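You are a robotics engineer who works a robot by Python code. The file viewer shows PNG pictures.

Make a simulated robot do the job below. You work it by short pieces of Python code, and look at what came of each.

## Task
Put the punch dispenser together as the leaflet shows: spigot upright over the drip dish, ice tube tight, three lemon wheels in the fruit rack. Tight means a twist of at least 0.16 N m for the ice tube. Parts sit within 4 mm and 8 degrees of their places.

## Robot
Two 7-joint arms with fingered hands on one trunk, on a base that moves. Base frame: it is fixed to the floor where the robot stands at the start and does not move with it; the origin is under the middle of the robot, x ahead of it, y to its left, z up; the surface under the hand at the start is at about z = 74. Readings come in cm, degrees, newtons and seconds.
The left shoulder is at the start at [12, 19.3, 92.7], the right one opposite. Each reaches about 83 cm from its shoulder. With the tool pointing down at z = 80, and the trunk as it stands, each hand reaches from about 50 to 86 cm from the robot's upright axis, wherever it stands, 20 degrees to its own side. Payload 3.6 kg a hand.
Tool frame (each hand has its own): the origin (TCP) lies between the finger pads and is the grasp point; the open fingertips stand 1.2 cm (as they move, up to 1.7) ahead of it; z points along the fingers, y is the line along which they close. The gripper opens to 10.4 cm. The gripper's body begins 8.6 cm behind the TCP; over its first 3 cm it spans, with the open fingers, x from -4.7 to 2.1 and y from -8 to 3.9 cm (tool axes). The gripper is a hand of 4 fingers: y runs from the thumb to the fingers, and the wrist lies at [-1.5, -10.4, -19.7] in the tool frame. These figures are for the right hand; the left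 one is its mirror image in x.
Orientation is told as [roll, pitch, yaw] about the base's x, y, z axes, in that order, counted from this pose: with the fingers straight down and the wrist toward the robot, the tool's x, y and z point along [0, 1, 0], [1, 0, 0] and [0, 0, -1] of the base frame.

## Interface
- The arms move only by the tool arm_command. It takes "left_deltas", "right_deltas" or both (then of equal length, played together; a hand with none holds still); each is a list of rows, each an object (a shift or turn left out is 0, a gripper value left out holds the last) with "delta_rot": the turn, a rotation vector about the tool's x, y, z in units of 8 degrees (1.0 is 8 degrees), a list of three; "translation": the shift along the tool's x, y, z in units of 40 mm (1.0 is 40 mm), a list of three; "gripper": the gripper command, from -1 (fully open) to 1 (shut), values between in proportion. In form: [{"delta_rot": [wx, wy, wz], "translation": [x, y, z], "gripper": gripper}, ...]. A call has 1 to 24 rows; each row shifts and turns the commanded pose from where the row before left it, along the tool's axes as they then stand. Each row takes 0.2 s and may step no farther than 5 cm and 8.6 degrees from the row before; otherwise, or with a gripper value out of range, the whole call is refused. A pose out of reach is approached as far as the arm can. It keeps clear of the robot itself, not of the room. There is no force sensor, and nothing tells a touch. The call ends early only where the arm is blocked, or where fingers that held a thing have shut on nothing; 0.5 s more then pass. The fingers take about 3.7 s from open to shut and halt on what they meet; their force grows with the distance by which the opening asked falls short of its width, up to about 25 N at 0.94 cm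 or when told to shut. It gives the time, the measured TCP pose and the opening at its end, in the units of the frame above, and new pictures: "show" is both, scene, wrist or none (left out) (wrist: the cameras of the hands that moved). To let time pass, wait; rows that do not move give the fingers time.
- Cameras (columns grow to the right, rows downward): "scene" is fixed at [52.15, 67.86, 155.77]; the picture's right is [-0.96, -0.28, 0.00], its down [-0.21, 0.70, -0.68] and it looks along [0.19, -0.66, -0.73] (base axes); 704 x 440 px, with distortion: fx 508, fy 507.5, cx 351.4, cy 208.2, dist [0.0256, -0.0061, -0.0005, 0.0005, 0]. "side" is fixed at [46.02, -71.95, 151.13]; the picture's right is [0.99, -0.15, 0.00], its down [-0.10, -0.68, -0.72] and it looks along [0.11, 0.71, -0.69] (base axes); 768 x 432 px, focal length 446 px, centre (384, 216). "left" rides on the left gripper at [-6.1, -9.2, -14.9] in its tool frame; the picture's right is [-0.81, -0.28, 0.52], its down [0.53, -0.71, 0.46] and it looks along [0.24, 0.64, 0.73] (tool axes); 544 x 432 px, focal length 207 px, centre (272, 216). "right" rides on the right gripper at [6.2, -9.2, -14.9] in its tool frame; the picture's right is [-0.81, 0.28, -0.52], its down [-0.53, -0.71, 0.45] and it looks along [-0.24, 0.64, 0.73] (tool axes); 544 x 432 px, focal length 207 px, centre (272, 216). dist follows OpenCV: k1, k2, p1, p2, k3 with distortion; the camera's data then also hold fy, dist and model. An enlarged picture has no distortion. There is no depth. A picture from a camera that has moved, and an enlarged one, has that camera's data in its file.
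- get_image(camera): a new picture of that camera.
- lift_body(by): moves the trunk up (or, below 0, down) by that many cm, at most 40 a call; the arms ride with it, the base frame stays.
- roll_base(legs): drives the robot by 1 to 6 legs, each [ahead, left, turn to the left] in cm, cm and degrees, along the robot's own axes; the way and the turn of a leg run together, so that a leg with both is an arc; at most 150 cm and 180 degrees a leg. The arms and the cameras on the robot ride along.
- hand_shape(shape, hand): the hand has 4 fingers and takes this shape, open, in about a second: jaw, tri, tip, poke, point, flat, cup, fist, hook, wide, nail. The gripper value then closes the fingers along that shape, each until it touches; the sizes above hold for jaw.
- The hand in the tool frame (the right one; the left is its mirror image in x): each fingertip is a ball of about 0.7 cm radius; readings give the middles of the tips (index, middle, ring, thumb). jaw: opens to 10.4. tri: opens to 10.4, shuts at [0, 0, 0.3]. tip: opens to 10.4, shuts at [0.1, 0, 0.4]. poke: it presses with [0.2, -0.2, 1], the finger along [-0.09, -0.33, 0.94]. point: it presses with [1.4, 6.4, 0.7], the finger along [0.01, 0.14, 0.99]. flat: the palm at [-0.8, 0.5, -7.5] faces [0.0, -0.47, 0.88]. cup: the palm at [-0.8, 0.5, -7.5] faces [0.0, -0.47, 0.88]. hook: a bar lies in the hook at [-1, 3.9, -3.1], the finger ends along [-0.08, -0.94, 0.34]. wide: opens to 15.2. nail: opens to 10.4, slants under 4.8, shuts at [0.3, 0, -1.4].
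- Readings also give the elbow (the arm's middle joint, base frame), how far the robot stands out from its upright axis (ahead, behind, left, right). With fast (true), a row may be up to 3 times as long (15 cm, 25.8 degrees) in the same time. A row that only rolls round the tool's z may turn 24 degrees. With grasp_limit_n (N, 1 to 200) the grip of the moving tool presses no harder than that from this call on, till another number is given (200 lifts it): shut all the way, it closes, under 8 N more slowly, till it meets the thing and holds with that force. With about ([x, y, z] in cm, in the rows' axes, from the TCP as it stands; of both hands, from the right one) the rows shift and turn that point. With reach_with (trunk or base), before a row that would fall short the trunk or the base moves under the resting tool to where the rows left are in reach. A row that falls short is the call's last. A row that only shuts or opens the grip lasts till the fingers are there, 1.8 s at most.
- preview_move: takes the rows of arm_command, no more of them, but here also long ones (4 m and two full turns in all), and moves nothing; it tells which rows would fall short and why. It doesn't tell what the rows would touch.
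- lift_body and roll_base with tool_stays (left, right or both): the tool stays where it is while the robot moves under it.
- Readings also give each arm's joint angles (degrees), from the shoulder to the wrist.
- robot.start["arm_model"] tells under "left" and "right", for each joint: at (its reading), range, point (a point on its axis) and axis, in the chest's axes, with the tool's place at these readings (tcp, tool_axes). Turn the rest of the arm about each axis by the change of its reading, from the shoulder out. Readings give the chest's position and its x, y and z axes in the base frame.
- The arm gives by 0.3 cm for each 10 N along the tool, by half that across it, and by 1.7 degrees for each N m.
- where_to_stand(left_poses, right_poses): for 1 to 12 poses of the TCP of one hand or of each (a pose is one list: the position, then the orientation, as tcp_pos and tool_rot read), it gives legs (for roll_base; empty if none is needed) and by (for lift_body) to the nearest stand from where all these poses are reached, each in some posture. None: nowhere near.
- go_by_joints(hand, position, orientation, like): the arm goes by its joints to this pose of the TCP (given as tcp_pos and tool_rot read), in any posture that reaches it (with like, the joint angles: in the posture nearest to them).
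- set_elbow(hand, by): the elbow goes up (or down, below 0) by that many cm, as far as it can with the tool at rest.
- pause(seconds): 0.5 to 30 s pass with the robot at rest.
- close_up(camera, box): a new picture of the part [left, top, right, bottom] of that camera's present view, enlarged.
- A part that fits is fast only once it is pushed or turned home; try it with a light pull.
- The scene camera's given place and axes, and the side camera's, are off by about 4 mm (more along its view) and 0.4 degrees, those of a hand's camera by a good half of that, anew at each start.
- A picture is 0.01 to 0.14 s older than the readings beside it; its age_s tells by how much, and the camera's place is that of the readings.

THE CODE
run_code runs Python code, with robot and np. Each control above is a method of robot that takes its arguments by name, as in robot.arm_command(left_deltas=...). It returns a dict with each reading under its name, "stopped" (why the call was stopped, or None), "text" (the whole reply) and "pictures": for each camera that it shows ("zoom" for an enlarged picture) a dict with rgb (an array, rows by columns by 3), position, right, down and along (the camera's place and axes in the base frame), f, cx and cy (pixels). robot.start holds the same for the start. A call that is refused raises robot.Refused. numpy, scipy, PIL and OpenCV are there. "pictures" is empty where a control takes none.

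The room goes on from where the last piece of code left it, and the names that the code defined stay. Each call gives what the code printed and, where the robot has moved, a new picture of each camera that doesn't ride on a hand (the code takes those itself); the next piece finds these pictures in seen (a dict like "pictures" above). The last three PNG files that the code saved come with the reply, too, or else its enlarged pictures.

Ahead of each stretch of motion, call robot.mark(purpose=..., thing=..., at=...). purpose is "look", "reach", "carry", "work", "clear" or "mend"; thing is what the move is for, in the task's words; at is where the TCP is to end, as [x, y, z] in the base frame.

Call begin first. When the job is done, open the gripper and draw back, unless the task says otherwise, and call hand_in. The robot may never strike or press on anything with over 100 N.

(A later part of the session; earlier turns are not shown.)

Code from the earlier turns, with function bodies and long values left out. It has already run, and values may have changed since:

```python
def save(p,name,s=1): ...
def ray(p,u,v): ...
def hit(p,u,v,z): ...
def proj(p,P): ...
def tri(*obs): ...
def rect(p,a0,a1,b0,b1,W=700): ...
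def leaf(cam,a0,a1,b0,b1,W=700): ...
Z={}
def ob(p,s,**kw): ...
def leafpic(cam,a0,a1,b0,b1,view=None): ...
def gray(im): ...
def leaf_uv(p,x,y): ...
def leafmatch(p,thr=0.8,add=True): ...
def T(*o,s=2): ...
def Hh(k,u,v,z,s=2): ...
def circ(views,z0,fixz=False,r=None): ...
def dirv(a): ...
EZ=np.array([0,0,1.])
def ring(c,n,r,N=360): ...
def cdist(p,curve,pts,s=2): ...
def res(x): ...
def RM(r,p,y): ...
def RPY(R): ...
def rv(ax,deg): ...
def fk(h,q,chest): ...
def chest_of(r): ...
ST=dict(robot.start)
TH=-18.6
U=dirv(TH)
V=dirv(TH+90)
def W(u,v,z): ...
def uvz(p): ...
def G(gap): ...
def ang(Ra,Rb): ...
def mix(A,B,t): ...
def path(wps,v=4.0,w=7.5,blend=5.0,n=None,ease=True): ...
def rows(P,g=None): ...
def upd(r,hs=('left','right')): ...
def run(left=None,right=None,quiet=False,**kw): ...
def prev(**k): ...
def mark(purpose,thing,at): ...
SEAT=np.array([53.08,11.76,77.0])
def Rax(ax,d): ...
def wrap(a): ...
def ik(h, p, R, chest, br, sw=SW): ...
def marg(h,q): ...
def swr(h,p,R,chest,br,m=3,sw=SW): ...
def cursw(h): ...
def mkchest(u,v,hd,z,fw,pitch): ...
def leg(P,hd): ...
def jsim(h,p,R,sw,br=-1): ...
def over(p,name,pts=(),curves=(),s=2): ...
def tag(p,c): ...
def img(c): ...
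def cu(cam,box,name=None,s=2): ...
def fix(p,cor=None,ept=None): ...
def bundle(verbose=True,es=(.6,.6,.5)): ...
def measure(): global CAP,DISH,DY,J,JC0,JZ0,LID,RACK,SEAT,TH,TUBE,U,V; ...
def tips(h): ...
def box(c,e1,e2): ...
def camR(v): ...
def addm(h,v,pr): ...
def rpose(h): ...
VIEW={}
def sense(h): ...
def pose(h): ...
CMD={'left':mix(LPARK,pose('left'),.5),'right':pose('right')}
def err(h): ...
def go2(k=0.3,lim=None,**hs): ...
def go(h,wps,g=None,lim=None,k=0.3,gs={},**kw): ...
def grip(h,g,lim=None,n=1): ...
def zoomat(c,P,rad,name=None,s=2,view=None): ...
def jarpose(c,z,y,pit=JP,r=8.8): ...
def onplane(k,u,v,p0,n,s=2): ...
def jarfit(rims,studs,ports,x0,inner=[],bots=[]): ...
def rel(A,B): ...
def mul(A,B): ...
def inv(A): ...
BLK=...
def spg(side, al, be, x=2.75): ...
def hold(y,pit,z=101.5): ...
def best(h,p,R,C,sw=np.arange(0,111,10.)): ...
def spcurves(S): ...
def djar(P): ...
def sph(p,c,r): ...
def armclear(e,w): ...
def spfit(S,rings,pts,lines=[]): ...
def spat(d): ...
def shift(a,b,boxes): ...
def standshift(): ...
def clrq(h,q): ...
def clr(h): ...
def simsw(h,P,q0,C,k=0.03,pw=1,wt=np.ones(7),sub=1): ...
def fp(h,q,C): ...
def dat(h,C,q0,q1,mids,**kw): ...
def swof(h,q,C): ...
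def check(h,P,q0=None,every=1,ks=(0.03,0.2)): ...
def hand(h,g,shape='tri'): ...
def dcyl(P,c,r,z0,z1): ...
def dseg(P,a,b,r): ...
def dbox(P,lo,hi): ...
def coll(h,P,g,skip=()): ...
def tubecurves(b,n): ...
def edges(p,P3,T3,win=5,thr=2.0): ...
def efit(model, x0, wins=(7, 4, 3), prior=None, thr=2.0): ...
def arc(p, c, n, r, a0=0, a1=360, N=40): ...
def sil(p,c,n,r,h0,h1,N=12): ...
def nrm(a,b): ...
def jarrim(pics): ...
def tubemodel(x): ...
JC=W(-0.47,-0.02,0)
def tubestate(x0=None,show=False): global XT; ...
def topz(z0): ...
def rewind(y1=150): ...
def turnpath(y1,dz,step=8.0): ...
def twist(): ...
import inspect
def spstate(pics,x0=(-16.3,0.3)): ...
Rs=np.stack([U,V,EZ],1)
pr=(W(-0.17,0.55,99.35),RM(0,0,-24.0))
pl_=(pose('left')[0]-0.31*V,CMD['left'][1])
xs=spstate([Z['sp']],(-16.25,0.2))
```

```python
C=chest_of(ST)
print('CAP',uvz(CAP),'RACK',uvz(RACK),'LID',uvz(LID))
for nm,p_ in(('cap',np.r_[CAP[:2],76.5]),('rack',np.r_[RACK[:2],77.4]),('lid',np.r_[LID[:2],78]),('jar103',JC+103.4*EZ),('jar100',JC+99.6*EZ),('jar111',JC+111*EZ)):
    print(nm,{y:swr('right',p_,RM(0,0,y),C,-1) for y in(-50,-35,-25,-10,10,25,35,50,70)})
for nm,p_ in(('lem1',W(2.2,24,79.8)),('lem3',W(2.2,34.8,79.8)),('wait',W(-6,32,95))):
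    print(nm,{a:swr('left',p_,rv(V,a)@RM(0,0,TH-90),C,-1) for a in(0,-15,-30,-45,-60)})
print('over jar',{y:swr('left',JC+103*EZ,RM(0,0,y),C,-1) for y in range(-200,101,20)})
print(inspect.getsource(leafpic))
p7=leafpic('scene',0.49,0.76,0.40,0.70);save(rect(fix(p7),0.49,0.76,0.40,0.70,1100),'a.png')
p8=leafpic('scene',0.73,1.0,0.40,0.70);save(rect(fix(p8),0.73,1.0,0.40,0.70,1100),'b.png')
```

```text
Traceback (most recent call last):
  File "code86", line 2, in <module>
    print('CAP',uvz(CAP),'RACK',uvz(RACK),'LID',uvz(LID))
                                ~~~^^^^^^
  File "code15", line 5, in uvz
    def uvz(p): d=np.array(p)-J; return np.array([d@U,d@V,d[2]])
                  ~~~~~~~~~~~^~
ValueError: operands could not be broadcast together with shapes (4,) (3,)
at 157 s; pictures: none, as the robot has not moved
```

```python
print(CAP,RACK,LID)
print('CAP',uvz(CAP[:3]),'RACK',uvz(RACK[:3]),'LID',uvz(LID[:3]))
for nm,p_ in(('cap',np.r_[CAP[:2],76.5]),('rack',np.r_[RACK[:2],77.4]),('lid',np.r_[LID[:2],78]),('jar103',JC+103.4*EZ),('jar100',JC+99.6*EZ),('jar111',JC+111*EZ)):
    print(nm,{y:swr('right',p_,RM(0,0,y),C,-1) for y in(-50,-35,-25,-10,10,25,35,50,70)})
for nm,p_ in(('lem1',W(2.2,24,79.8)),('lem3',W(2.2,34.8,79.8)),('wait',W(-6,32,95))):
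    print(nm,{a:swr('left',p_,rv(V,a)@RM(0,0,TH-90),C,-1) for a in(0,-15,-30,-45,-60)})
print('over jar',{y:swr('left',JC+103*EZ,RM(0,0,y),C,-1) for y in range(-200,101,20)})
p7=leafpic('scene',0.49,0.76,0.40,0.70);save(rect(p7,0.49,0.76,0.40,0.70,1100),'a.png')
p8=leafpic('scene',0.73,1.0,0.40,0.70);save(rect(p8,0.73,1.0,0.40,0.70,1100),'b.png')
```

```text
[ 64.84 -22.88  76.98] [ 82.48 -19.98  77.94   2.91] [ 47.35 -24.99  75.8    8.82]
CAP [  5.27 -28.87  76.98] RACK [ 21.05 -20.47  77.94] LID [-10.62 -36.47  75.8 ]
cap {-50: '-20..135', -35: '-20..135', -25: '-20..135', -10: '-20..135', 10: '-20..140', 25: '-20..140*', 35: '-20..125', 50: '-20..125', 70: '-20..130'}
rack {-50: '-20..140', -35: '-20..140', -25: '-20..140', -10: '-20..140', 10: '-20..130', 25: '-20..120', 35: 'far', 50: 'far', 70: 'far'}
lid {-50: '-5..140', -35: '-15..140', -25: '-20..140', -10: '-20..140', 10: '-20..135', 25: '-20..130', 35: '-5..135', 50: '10..135', 70: '25..140'}
jar103 {-50: '95..140', -35: '85..140', -25: '75..140', -10: '55..140', 10: '30..130', 25: '20..130', 35: '20..125', 50: '20..125', 70: '20..125'}
jar100 {-50: '90..140', -35: '-10..140*', -25: '-15..140*', -10: '-15..135*', 10: '-15..130', 25: '0..130', 35: '5..125', 50: '10..125', 70: '15..125'}
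jar111 {-50: '100..140', -35: '90..140', -25: '85..140', -10: '70..140', 10: '50..135', 25: '40..130', 35: '35..130', 50: '30..125', 70: '30..125'}
lem1 {0: '-20..125', -15: '-20..125', -30: '-20..115', -45: '-20..135*', -60: '-20..140*'}
lem3 {0: 'far', -15: '-20..120', -30: '-20..115', -45: '-20..140*', -60: '-20..140*'}
wait {0: '35..125', -15: '25..120', -30: '10..115', -45: '-5..115', -60: '-15..120*'}
over jar {-200: '105..135', -180: '75..135', -160: '50..125', -140: '30..125', -120: '20..125', -100: '10..135', -80: '0..140', -60: '-5..140', -40: '0..140', -20: '0..140*', 0: '70..140', 20: '85..140', 40: '100..140', 60: '105..140', 80: '115..125', 100: '--'}
at 157 s; pictures: a.png, b.png
```

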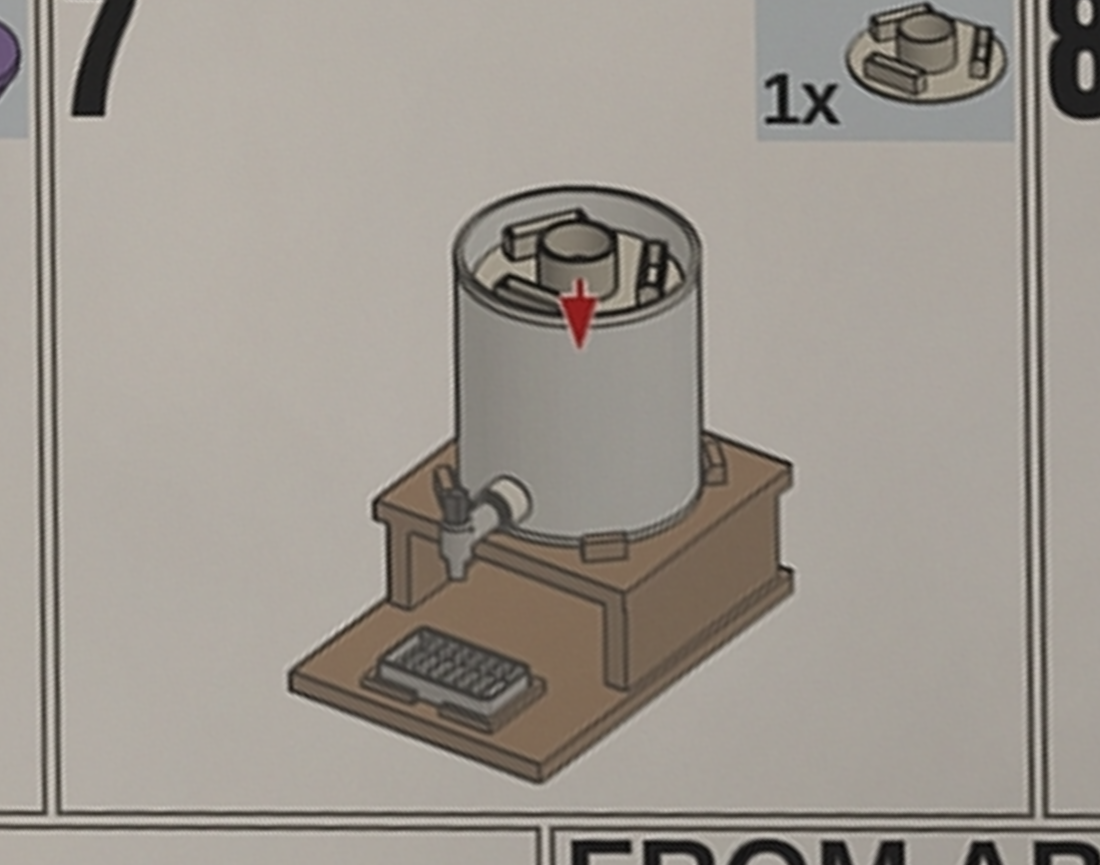

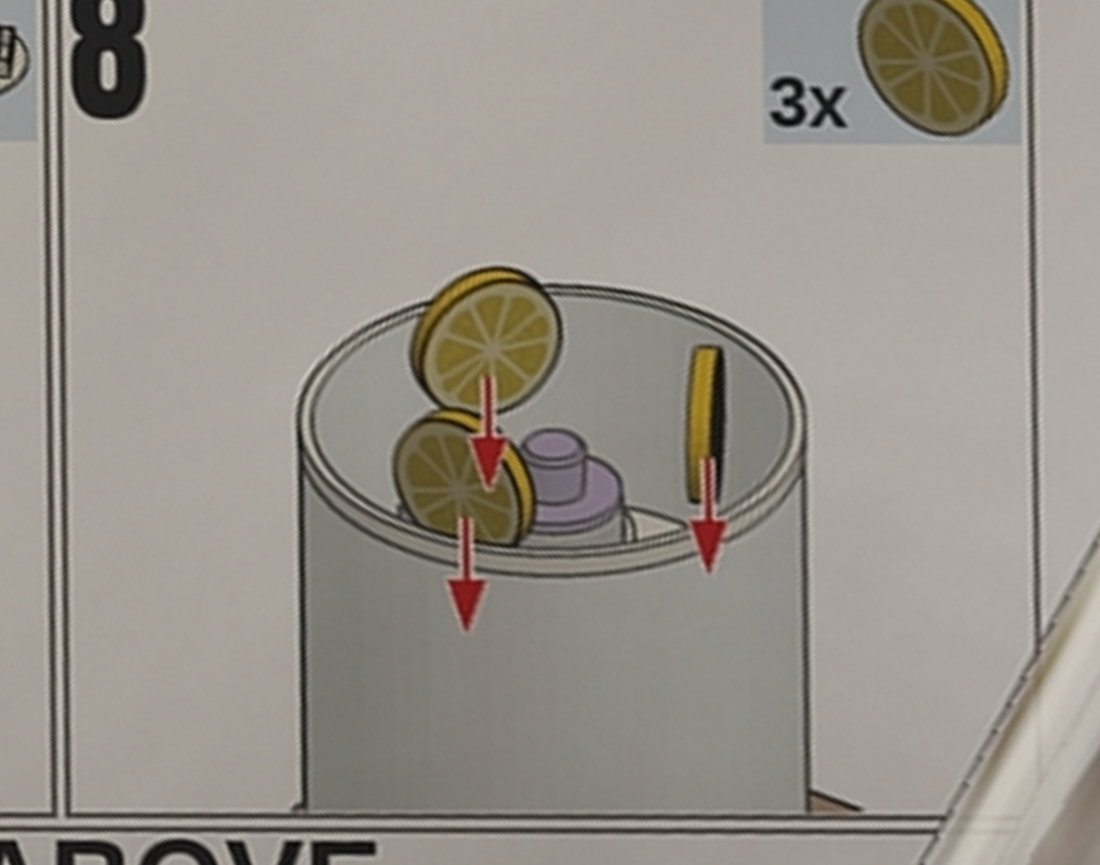

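```python
RCAP=RM(0,0,-20)
wr=[(W(-0.4,0.2,102),RM(0,0,-24)),(W(-0.4,-0.5,109),RM(0,0,-22)),(W(4,-22,108.5),RCAP),(np.r_[CAP[:2],92],RCAP),(np.r_[CAP[:2],81],RCAP)]
PR=path([CMD['right']]+wr,blend=[2,2.5,7,6])
check('right',PR,every=2);print(coll('right',PR,6.4))
RLW=rv(V,-15)@RM(0,0,TH-90)
p0,Rl0=CMD['left']
wl=[(p0+10*V-2*U+1.5*EZ,Rl0),(W(-14,26,93),RM(0,15,-25)),(W(-7,34,93),RLW)]
PL=path([CMD['left']]+wl,blend=[4,8])
check('left',PL,every=2);print(coll('left',PL,0))
print(cursw('left'),cursw('right'))
print(Rl0.T@np.stack([U,V,EZ],1), ang(Rl0,RLW))
```

```text
[ -0.3   0.3 101.1] sw [85, 86] clr [9.8, 9.9] q [  99.   37.  -89.  127.   45. -101.  104.] m 14.0
[ -0.3  -0.9 108.2] sw [85, 87] clr [16.1, 16.5] q [ 109.   40.  -85.  130.   57. -103.  100.] m 12.0
[  1.2  -8.1 108.8] sw [85, 88] clr [18.9, 19.2] q [110.  56. -85. 134.  58. -95.  90.] m 10.0
[  2.7 -15.6 108.6] sw [86, 86] clr [20.7, 20.7] q [107.  71. -81. 134.  58. -87.  77.] m 10.0
[  4.  -22.3 105.8] sw [89, 89] clr [21.8, 21.8] q [ 98.  83. -79. 130.  56. -74.  66.] m 14.0
[  4.7 -25.9  99.1] sw [96, 95] clr [20.7, 20.7] q [ 86.  86. -80. 126.  47. -61.  65.] m 18.0
[  5.2 -28.3  91.9] sw [104, 102] clr [19.8, 19.8] q [ 74.  85. -81. 118.  37. -50.  69.] m 26.0
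[  5.3 -28.9  84.6] sw [110, 107] clr [18.3, 18.4] q [ 63.  78. -80. 109.  26. -43.  77.] m 35.0
[  5.3 -28.9  81. ] sw [112, 107] clr [18.1, 18.2] q [ 56.  74. -76. 104.  21. -40.  79.] m 40.0
{'jar': (2.3, 0, 12), 'pipe': (11.4, 0, 0), 'body': (12.8, 0, 0), 'port': (9.5, 0, 0), 'stand': (13.2, 0, 10), 'table': (5.8, 17, 10)}
[-11.9   4.4  88.6] sw [69, 66] clr [14.6, 14.7] q [ 54.  44. -71. 124.  51. -63. 161.] m 11.0
[-13.4  11.7  89.7] sw [80, 75] clr [22.3, 22.1] q [ 50.  57. -62. 127.  61. -60. 148.] m 17.0
[-13.6  14.5  90.3] sw [83, 77] clr [23.1, 22.8] q [ 52.  59. -61. 126.  66. -64. 131.] m 18.0
[-13.7  16.3  90.7] sw [83, 78] clr [22.9, 22.6] q [ 55.  60. -61. 125.  66. -68. 117.] m 19.0
[-13.7  18.   91.1] sw [84, 78] clr [22.9, 22.5] q [ 59.  60. -62. 125.  65. -72. 104.] m 19.0
[-13.8  19.8  91.5] sw [84, 79] clr [23.0, 22.6] q [ 62.  61. -64. 126.  64. -74.  91.] m 18.0
[-13.9  21.5  91.9] sw [85, 81] clr [23.2, 22.9] q [ 65.  62. -66. 127.  61. -75.  79.] m 17.0
[-13.9  23.2  92.3] sw [86, 82] clr [23.8, 23.5] q [ 68.  63. -67. 129.  58. -75.  67.] m 15.0
[-13.9  25.   92.7] sw [87, 84] clr [24.7, 24.4] q [ 69.  66. -69. 131.  55. -73.  54.] m 13.0
[-13.4  26.6  93. ] sw [89, 86] clr [26.1, 25.9] q [ 69.  69. -69. 131.  54. -67.  39.] m 13.0
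[-12.3  28.   93. ] sw [91, 88] clr [27.7, 27.5] q [ 68.  72. -69. 128.  60. -58.  18.] m 16.0
[-11.1  29.3  93. ] sw [93, 89] clr [29.0, 28.9] q [ 67.  73. -67. 122.  71. -51.  -6.] m 22.0
[-9.9 30.7 93. ] sw [93, 89] clr [30.3, 30.2] q [ 66.  73. -64. 116.  85. -49. -34.] m 28.0
[-8.7 32.  93. ] sw [92, 87] clr [31.5, 31.4] q [ 64.  71. -60. 108.  98. -53. -60.] m 36.0
[-7.6 33.4 93. ] sw [90, 84] clr [32.7, 32.6] q [ 63.  67. -56. 100. 106. -61. -82.] m 44.0
[-7. 34. 93.] sw [88, 82] clr [33.3, 33.2] q [ 62.  65. -53.  96. 108. -67. -91.] m 48.0
{'jar': (0.8, 0, 5), 'pipe': (0.3, 0, 0), 'body': (2.7, 0, 10), 'port': (-0.4, 0, 0), 'stand': (1.0, 0, 7), 'table': (11.2, 0, 12)}
(np.float64(66.0), array([ 57.69,  40.55, -74.66, 122.78,  50.31, -62.86, 164.14])) (np.float64(85.0), array([  96.37,   35.88,  -89.89,  125.74,   42.  , -100.45,  104.28]))
[[-0.97 -0.22 -0.1 ]
 [-0.    0.41 -0.91]
 [ 0.24 -0.89 -0.39]] 164.3246833441497
at 157 s; pictures: none, as the robot has not moved
```

```python
mark('clear','ice tube',W(-0.4,-0.5,109))
grip('right',G(6.4))
mark('reach','cap',np.r_[CAP[:2],76.5])
go2(left=dict(P=PL),right=dict(P=PR,gs={6:G(4.4)}))
z=topz(101.8)
Z['sp']=zoomat('side',W(-13.5,0,88.5),7);Z['sp2']=zoomat('scene',W(-13.5,0,88.5),7);xs=spstate([Z['sp'],Z['sp2']],(-16.35,0))
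Z['r_cap']=zoomat('right',CAP-1.5*EZ,5,'a.png');Z['si_cap']=zoomat('side',CAP-1.5*EZ,5,'b.png');save(VIEW['left'],'c.png',2)
print(ST['right_fingertips'])
```

```text
["right joints allow a turn about the tool's z of: [70.0, -260.0]"]
gap 6.36 [[0.85, 3.89, 0.39], [-0.85, 3.87, 0.4], [-2.46, -0.76, -5.58], [0.03, -4.01, 0.28]] err [-0.    0.18  0.08] [ 0.1  -0.01 -0.  ] t 159.0
["left joints allow a turn about the tool's z of: [130.0, -40.0]", "right joints allow a turn about the tool's z of: [150.0, -20.0]"]
left [73.21 40.58 93.05] uvz [-7.14 33.93 93.05] [  15.1     0.01 -108.77] gap 0.0 err [-0.15 -0.03  0.05] [-0.02 -0.09 -0.08] 
  q [79.1, 68.7, -75.7, 96.8, 115.4, -58.8, -94.0] elb [-38.92  48.99 119.26] rows 31 t 166.1
right [ 64.95 -22.73  81.17] uvz [  5.32 -28.69  81.17] [  0.21   0.09 -19.68] gap 4.41 err [0.1  0.15 0.17] [0.22 0.01 0.32] 
  q [73.5, 75.1, -97.1, 104.4, 19.2, -38.4, 85.9] elb [-21.8  -45.43 118.82] rows 17 t 166.1
edges [(40, 0.51), (40, 0.49), (19, 0.54), (22, 0.23)]
rim [ -0.45  -0.25 104.99   8.55   9.04]
edges [(30, 0.26), (30, 0.24)]
tube top [101.79]
edges [(4, 0.91), (14, 1.44), (8, 0.24), (23, 0.13), (12, 1.15), (7, 0.53)]
spigot [-16.41   0.11]
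[[0.88, 2.9, 0.38], [-0.96, 2.83, 0.38], [-2.5, -0.69, -5.49], [-0.01, -2.95, 0.29]]
at 166 s; pictures: scene, side, a.png, b.png, c.png
```

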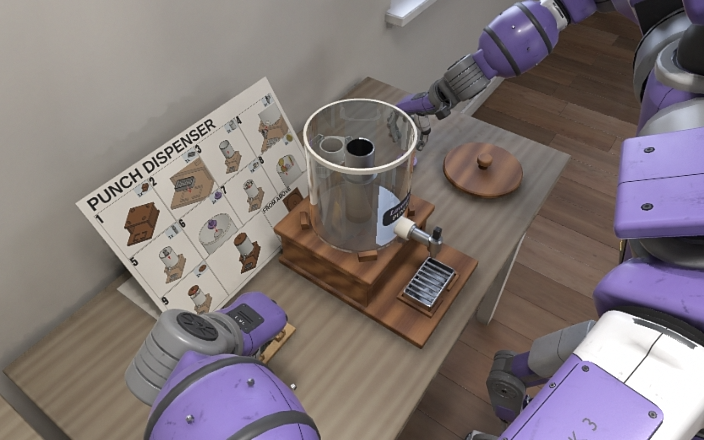

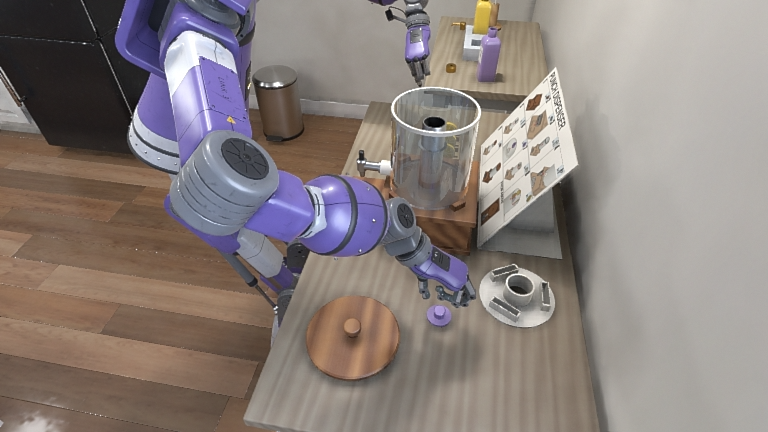

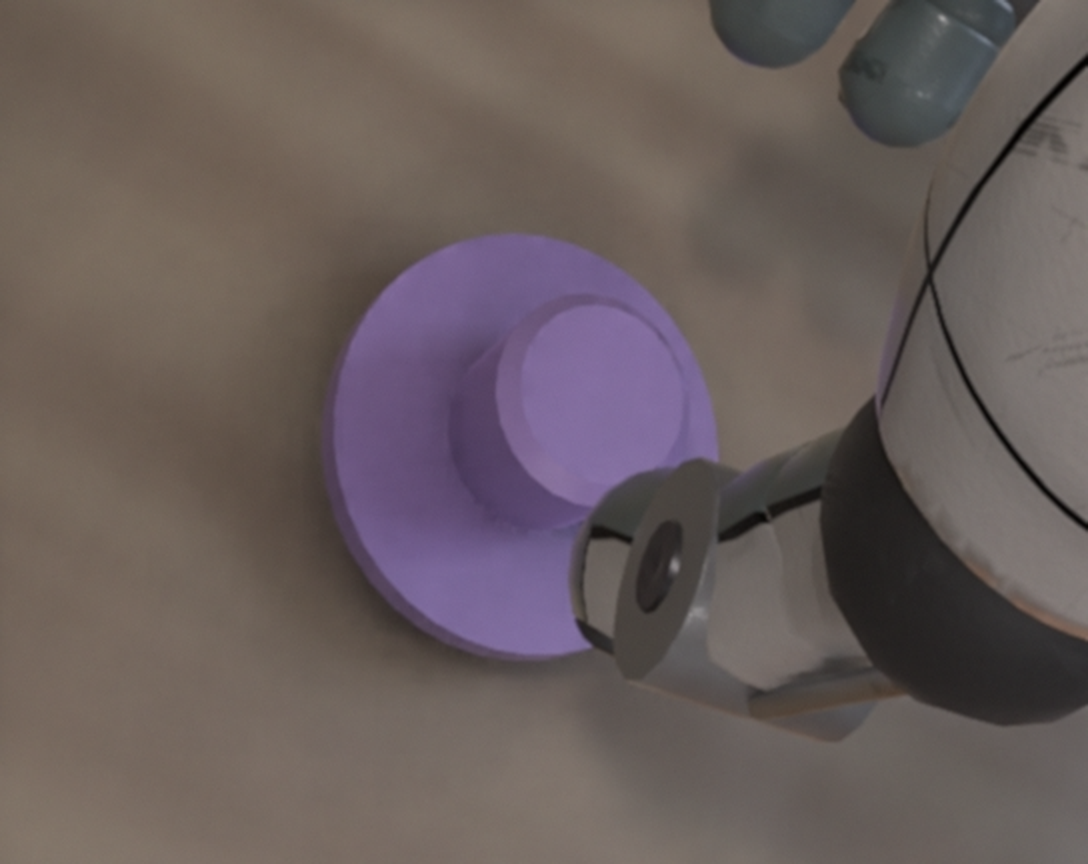

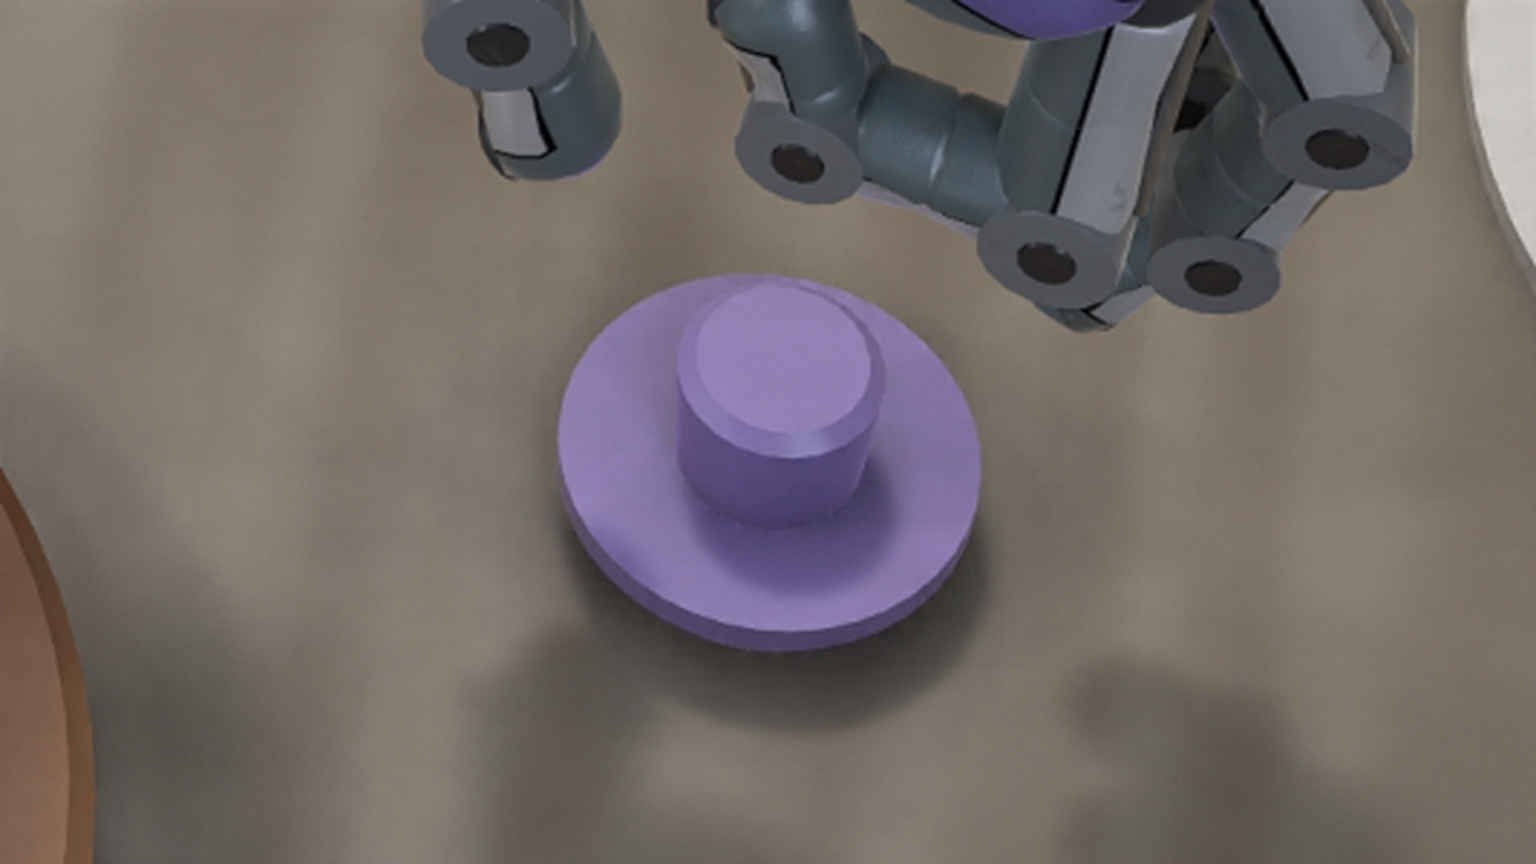

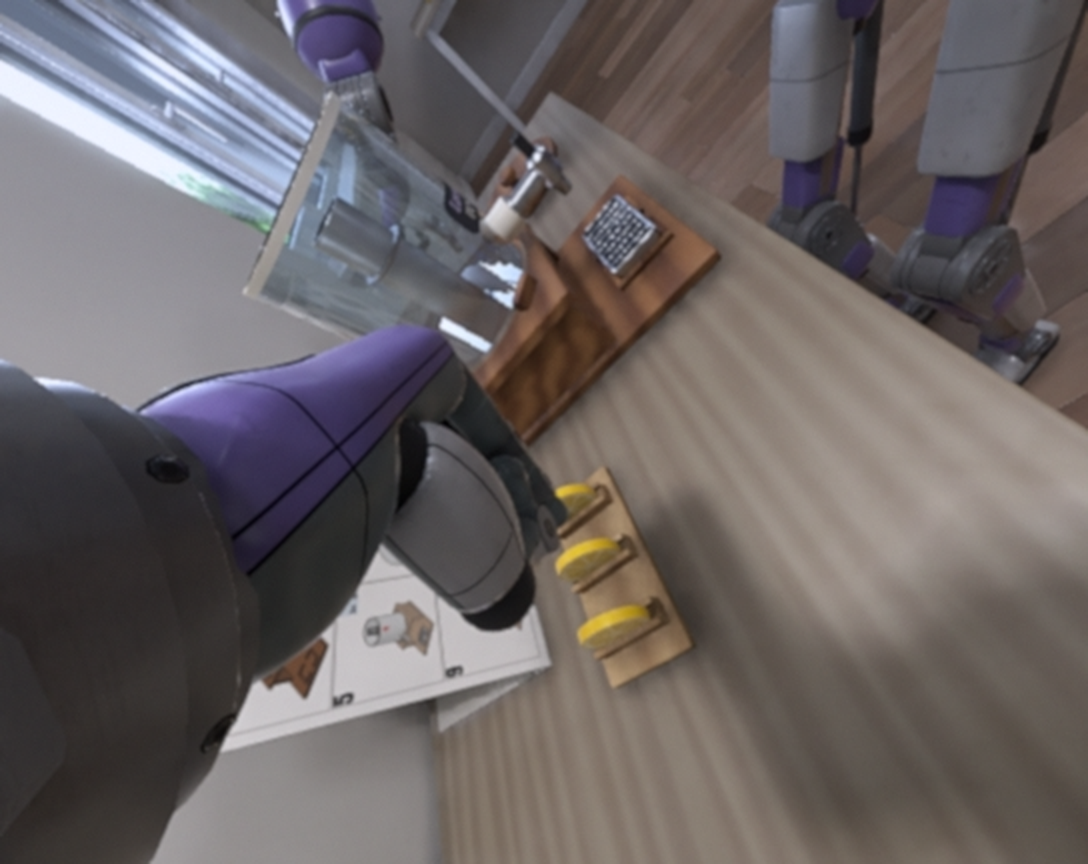

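```python
print('knob top',circ([('r_cap',2,[(522,400),(545,332),(598,305),(655,330),(683,400),(670,450),(560,470),(532,440)]),('si_cap',2,[(696,358),(720,305),(785,284),(848,310),(870,360),(848,412),(790,432),(725,412)])],77))
print('disc top',circ([('r_cap',2,[(333,440),(350,350),(410,270),(510,234),(600,258),(680,335),(717,440),(370,550),(440,625),(540,654)]),('si_cap',2,[(558,440),(590,350),(660,293),(900,325),(960,390),(981,470),(940,570),(790,631),(650,592),(580,520)])],75.2))
Z['a']=zoomat('scene',JC+86*EZ,12,'a.png');Z['b']=zoomat('left',JC+99*EZ,8,'b.png')
JC=W(-0.45,-0.25,0)
over(Z['b'],'b.png',[],[ring(JC+101.78*EZ,EZ,2.5),ring(JC+96.3*EZ,EZ,3.1),ring(JC+105*EZ,EZ,9.05)])
over(Z['a'],'a.png',[W(*b) for b in BLK],[ring(JC+85.05*EZ,EZ,8.85)])
```

```text
knob top (array([ 64.85, -22.92,  77.07,   1.01]), 0.024)
disc top (array([ 64.85, -22.93,  75.24,   2.45]), 0.025)
at 166 s; pictures: b.png, a.png
```

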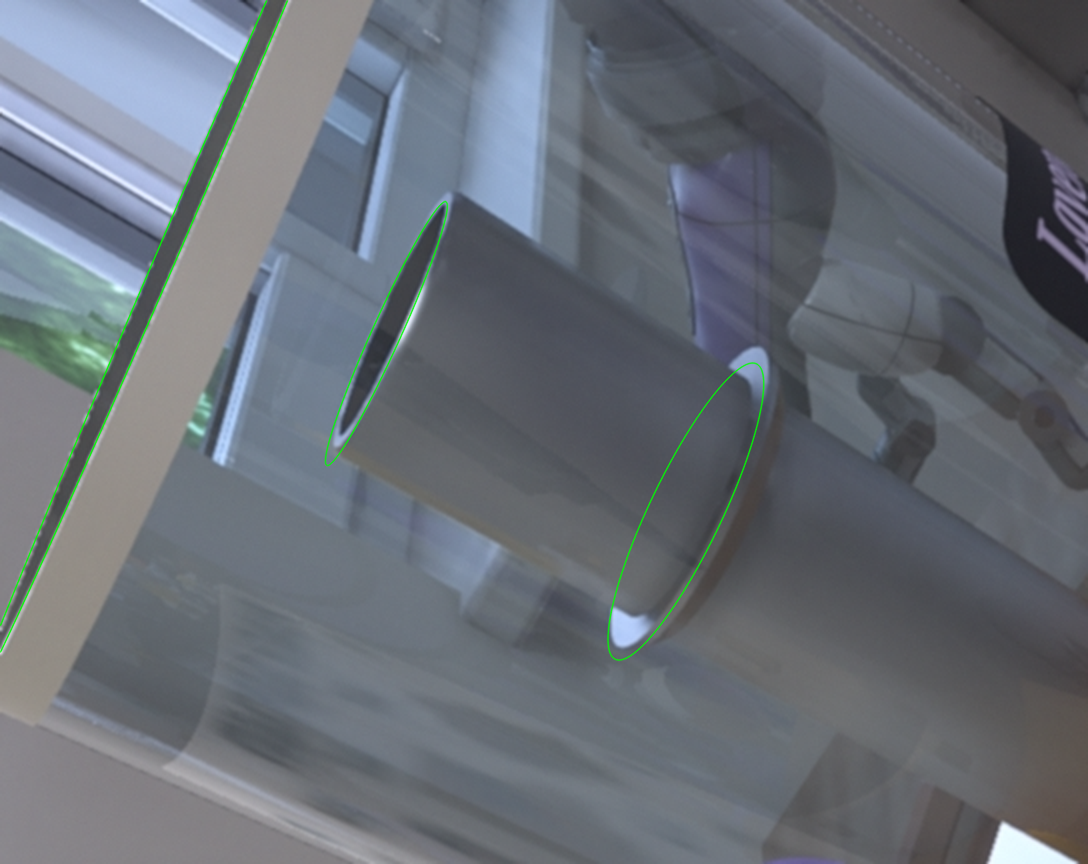

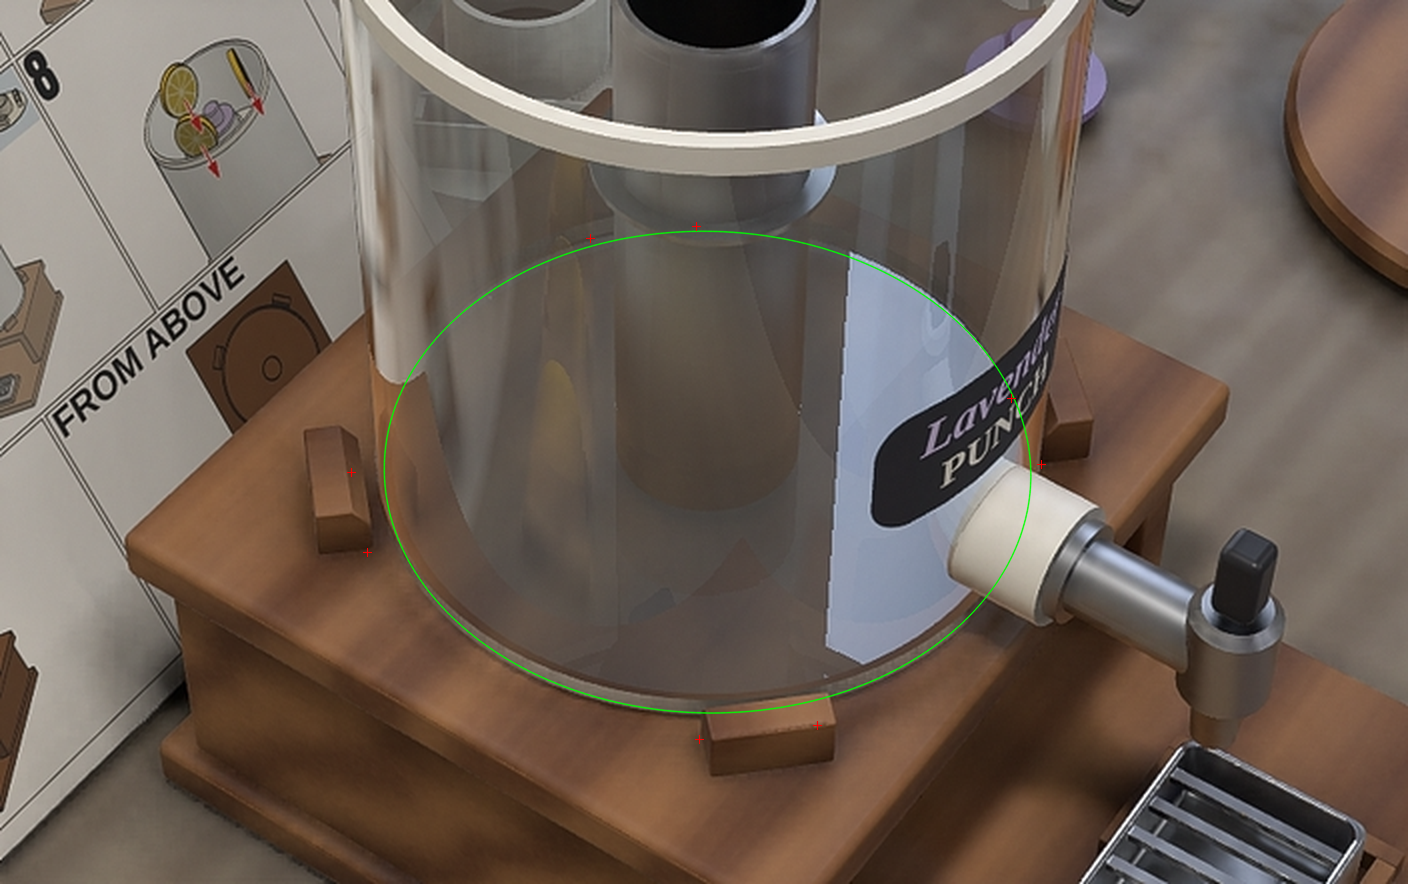

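```python
CAP=np.array([64.85,-22.92,77.07])
go('right',[(np.r_[CAP[:2],76.42]+0.05*RCAP[:,1]-np.array([.05,.08,0]),RCAP)],g=G(3.8))
grip('right',1,lim=10)
Z['r_cap']=zoomat('right',CAP-1.5*EZ,5,'a.png');Z['si_cap']=zoomat('side',CAP-1.5*EZ,5,'b.png')
for k,n in(('r_cap','a.png'),('si_cap','b.png')): over(Z[k],n,list(tips('right')),[ring(np.r_[CAP[:2],75.24],EZ,2.45)])
```

```text
["right joints allow a turn about the tool's z of: [170.0, -130.0]"]
right [ 64.86 -23.01  76.52] uvz [  5.33 -28.99  76.52] [  0.34   0.09 -19.72] gap 3.79 err [0.01 0.   0.1 ] [ 0.36 -0.03  0.28] 
  q [67.4, 69.8, -96.1, 96.0, 12.3, -34.3, 91.9] elb [-20.75 -44.07 116.57] rows 3 t 167.2
["right joints allow a turn about the tool's z of: [170.0, -130.0]"]
gap 1.66 [[0.92, 1.47, 0.41], [-0.89, 1.33, 0.36], [-2.5, -0.76, -6.03], [0.0, -1.71, 0.26]] err [-0.01 -0.01  0.02] [ 0.2 -0.   0.2] t 169.1
at 169 s; pictures: scene, side, a.png, b.png
```

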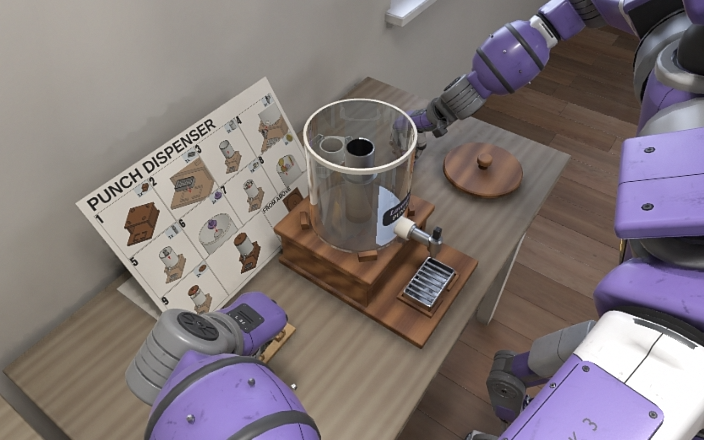

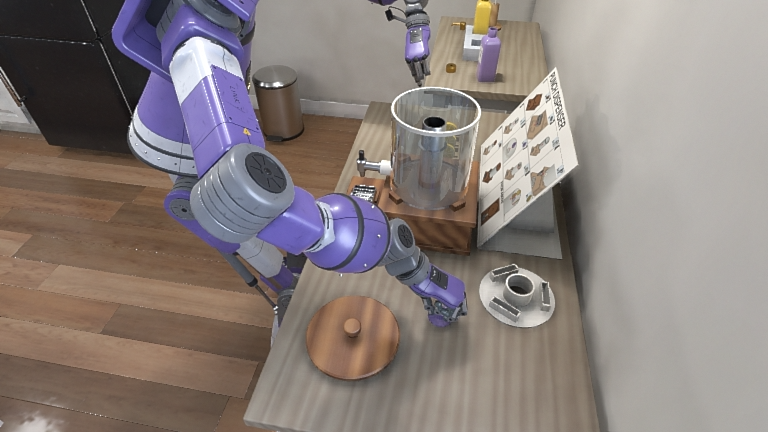

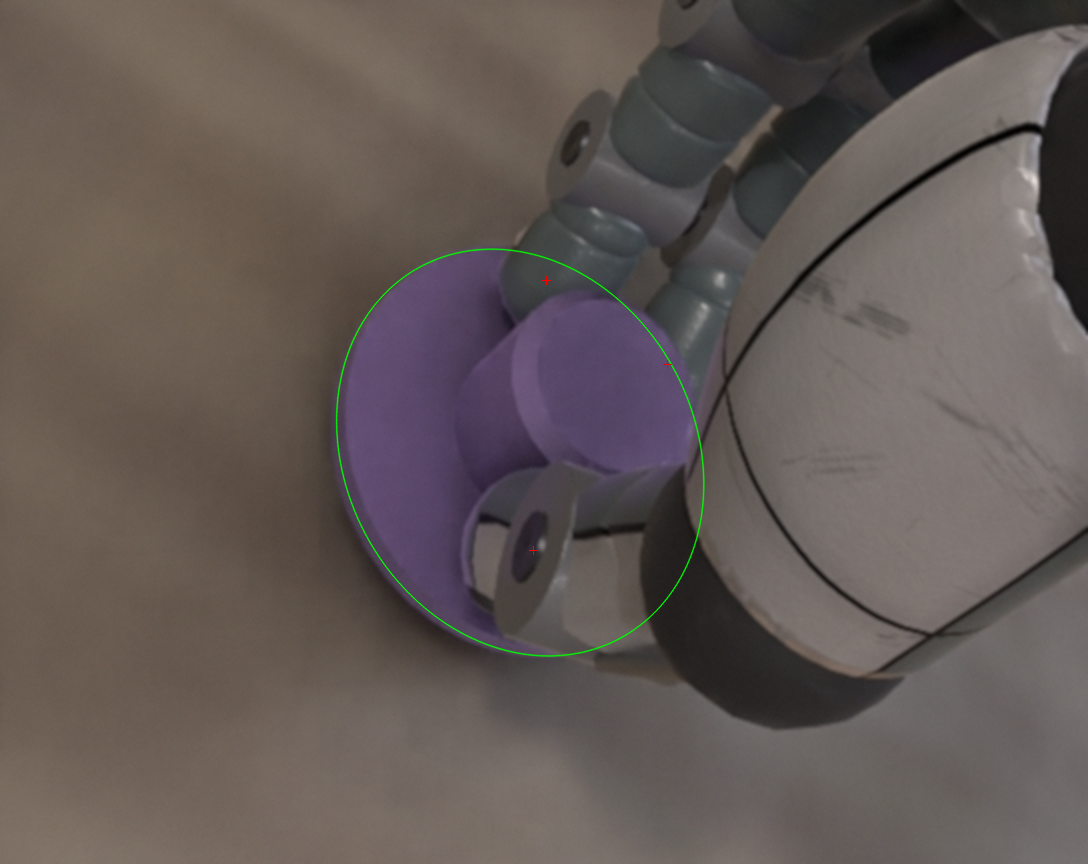

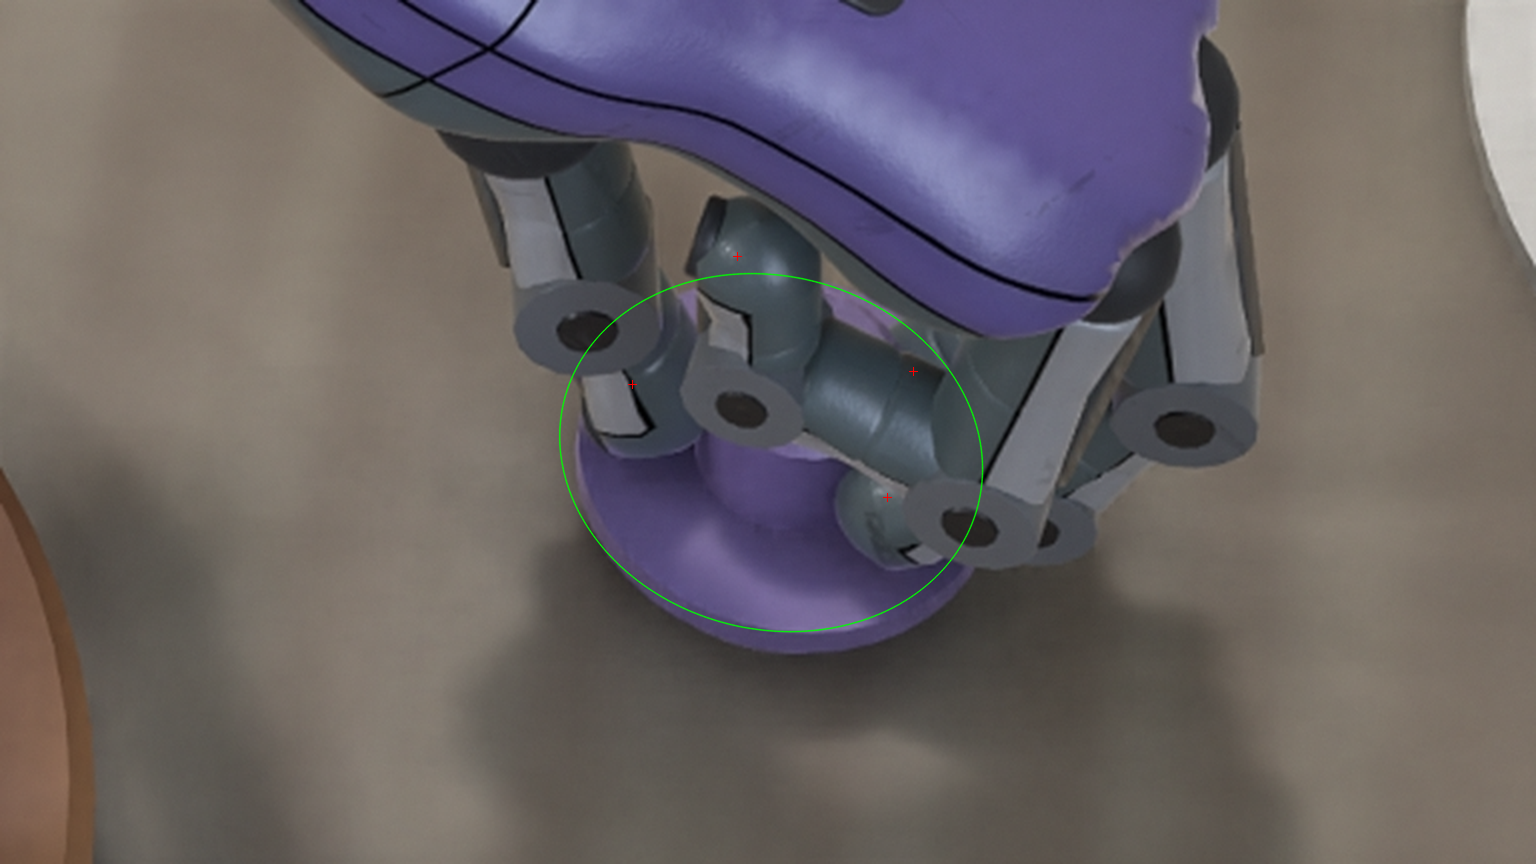

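```python
off=np.array([0.2,0.05,0])
tg=JC-off+104.8*EZ
mark('carry','cap',JC-off+103.3*EZ)
p0=CMD['right'][0]
PR=path([CMD['right'],(p0+16*EZ,RCAP),(W(3.5,-20,110),RCAP),(tg+5.2*EZ,RCAP),(tg,RCAP)],blend=[6,7,3.5])
check('right',PR,every=3)
print(min(djar(ring(p-2.4*EZ,EZ,2.5)).min() for p,R in PR if np.linalg.norm(p[:2]-JC[:2])>5))
go2(right=dict(P=PR))
P_=JC+102.5*EZ
Z['a']=zoomat('left',P_,5,'a.png');Z['b']=zoomat('right',P_,5,'b.png');Z['c']=zoomat('scene',P_,5,'c.png');Z['d']=zoomat('side',P_,5)
```

```text
[  5.3 -29.   78.2] sw [114, 113] clr [17.8, 17.9] q [ 66.  72. -92.  99.  15. -36.  88.] m 45.0
[  5.3 -28.8  89.3] sw [106, 104] clr [19.2, 19.2] q [ 68.  83. -79. 115.  34. -46.  71.] m 29.0
[  4.5 -25.1 100.1] sw [94, 93] clr [20.3, 20.3] q [ 72.  86. -64. 127.  48. -64.  65.] m 17.0
[  3.1 -18.2 108.9] sw [84, 79] clr [21.9, 21.8] q [ 84.  74. -56. 133.  58. -89.  68.] m 11.0
[  0.8  -7.2 110. ] sw [81, 77] clr [19.0, 18.3] q [  96.   52.  -66.  134.   55. -105.   84.] m 10.0
[ -0.6  -0.4 106. ] sw [82, 84] clr [13.7, 14.0] q [ 102.   40.  -82.  131.   51. -103.   98.] m 12.0
[ -0.6  -0.4 104.8] sw [82, 85] clr [12.7, 13.2] q [ 102.   40.  -85.  131.   50. -101.   99.] m 13.0
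2.5999999999999943
["right joints allow a turn about the tool's z of: [80.0, -260.0]"]
right [ 68.44   6.26 104.66] uvz [ -0.66  -0.12 104.66] [ -0.23  -0.01 -20.1 ] gap 1.68 err [ 0.04  0.24 -0.14] [-0.22  0.07 -0.1 ] 
  q [101.9, 39.0, -85.4, 130.1, 49.7, -101.9, 99.4] elb [ -7.56 -30.12 122.91] rows 17 t 173.1
at 173 s; pictures: scene, side, a.png, b.png, c.png
```

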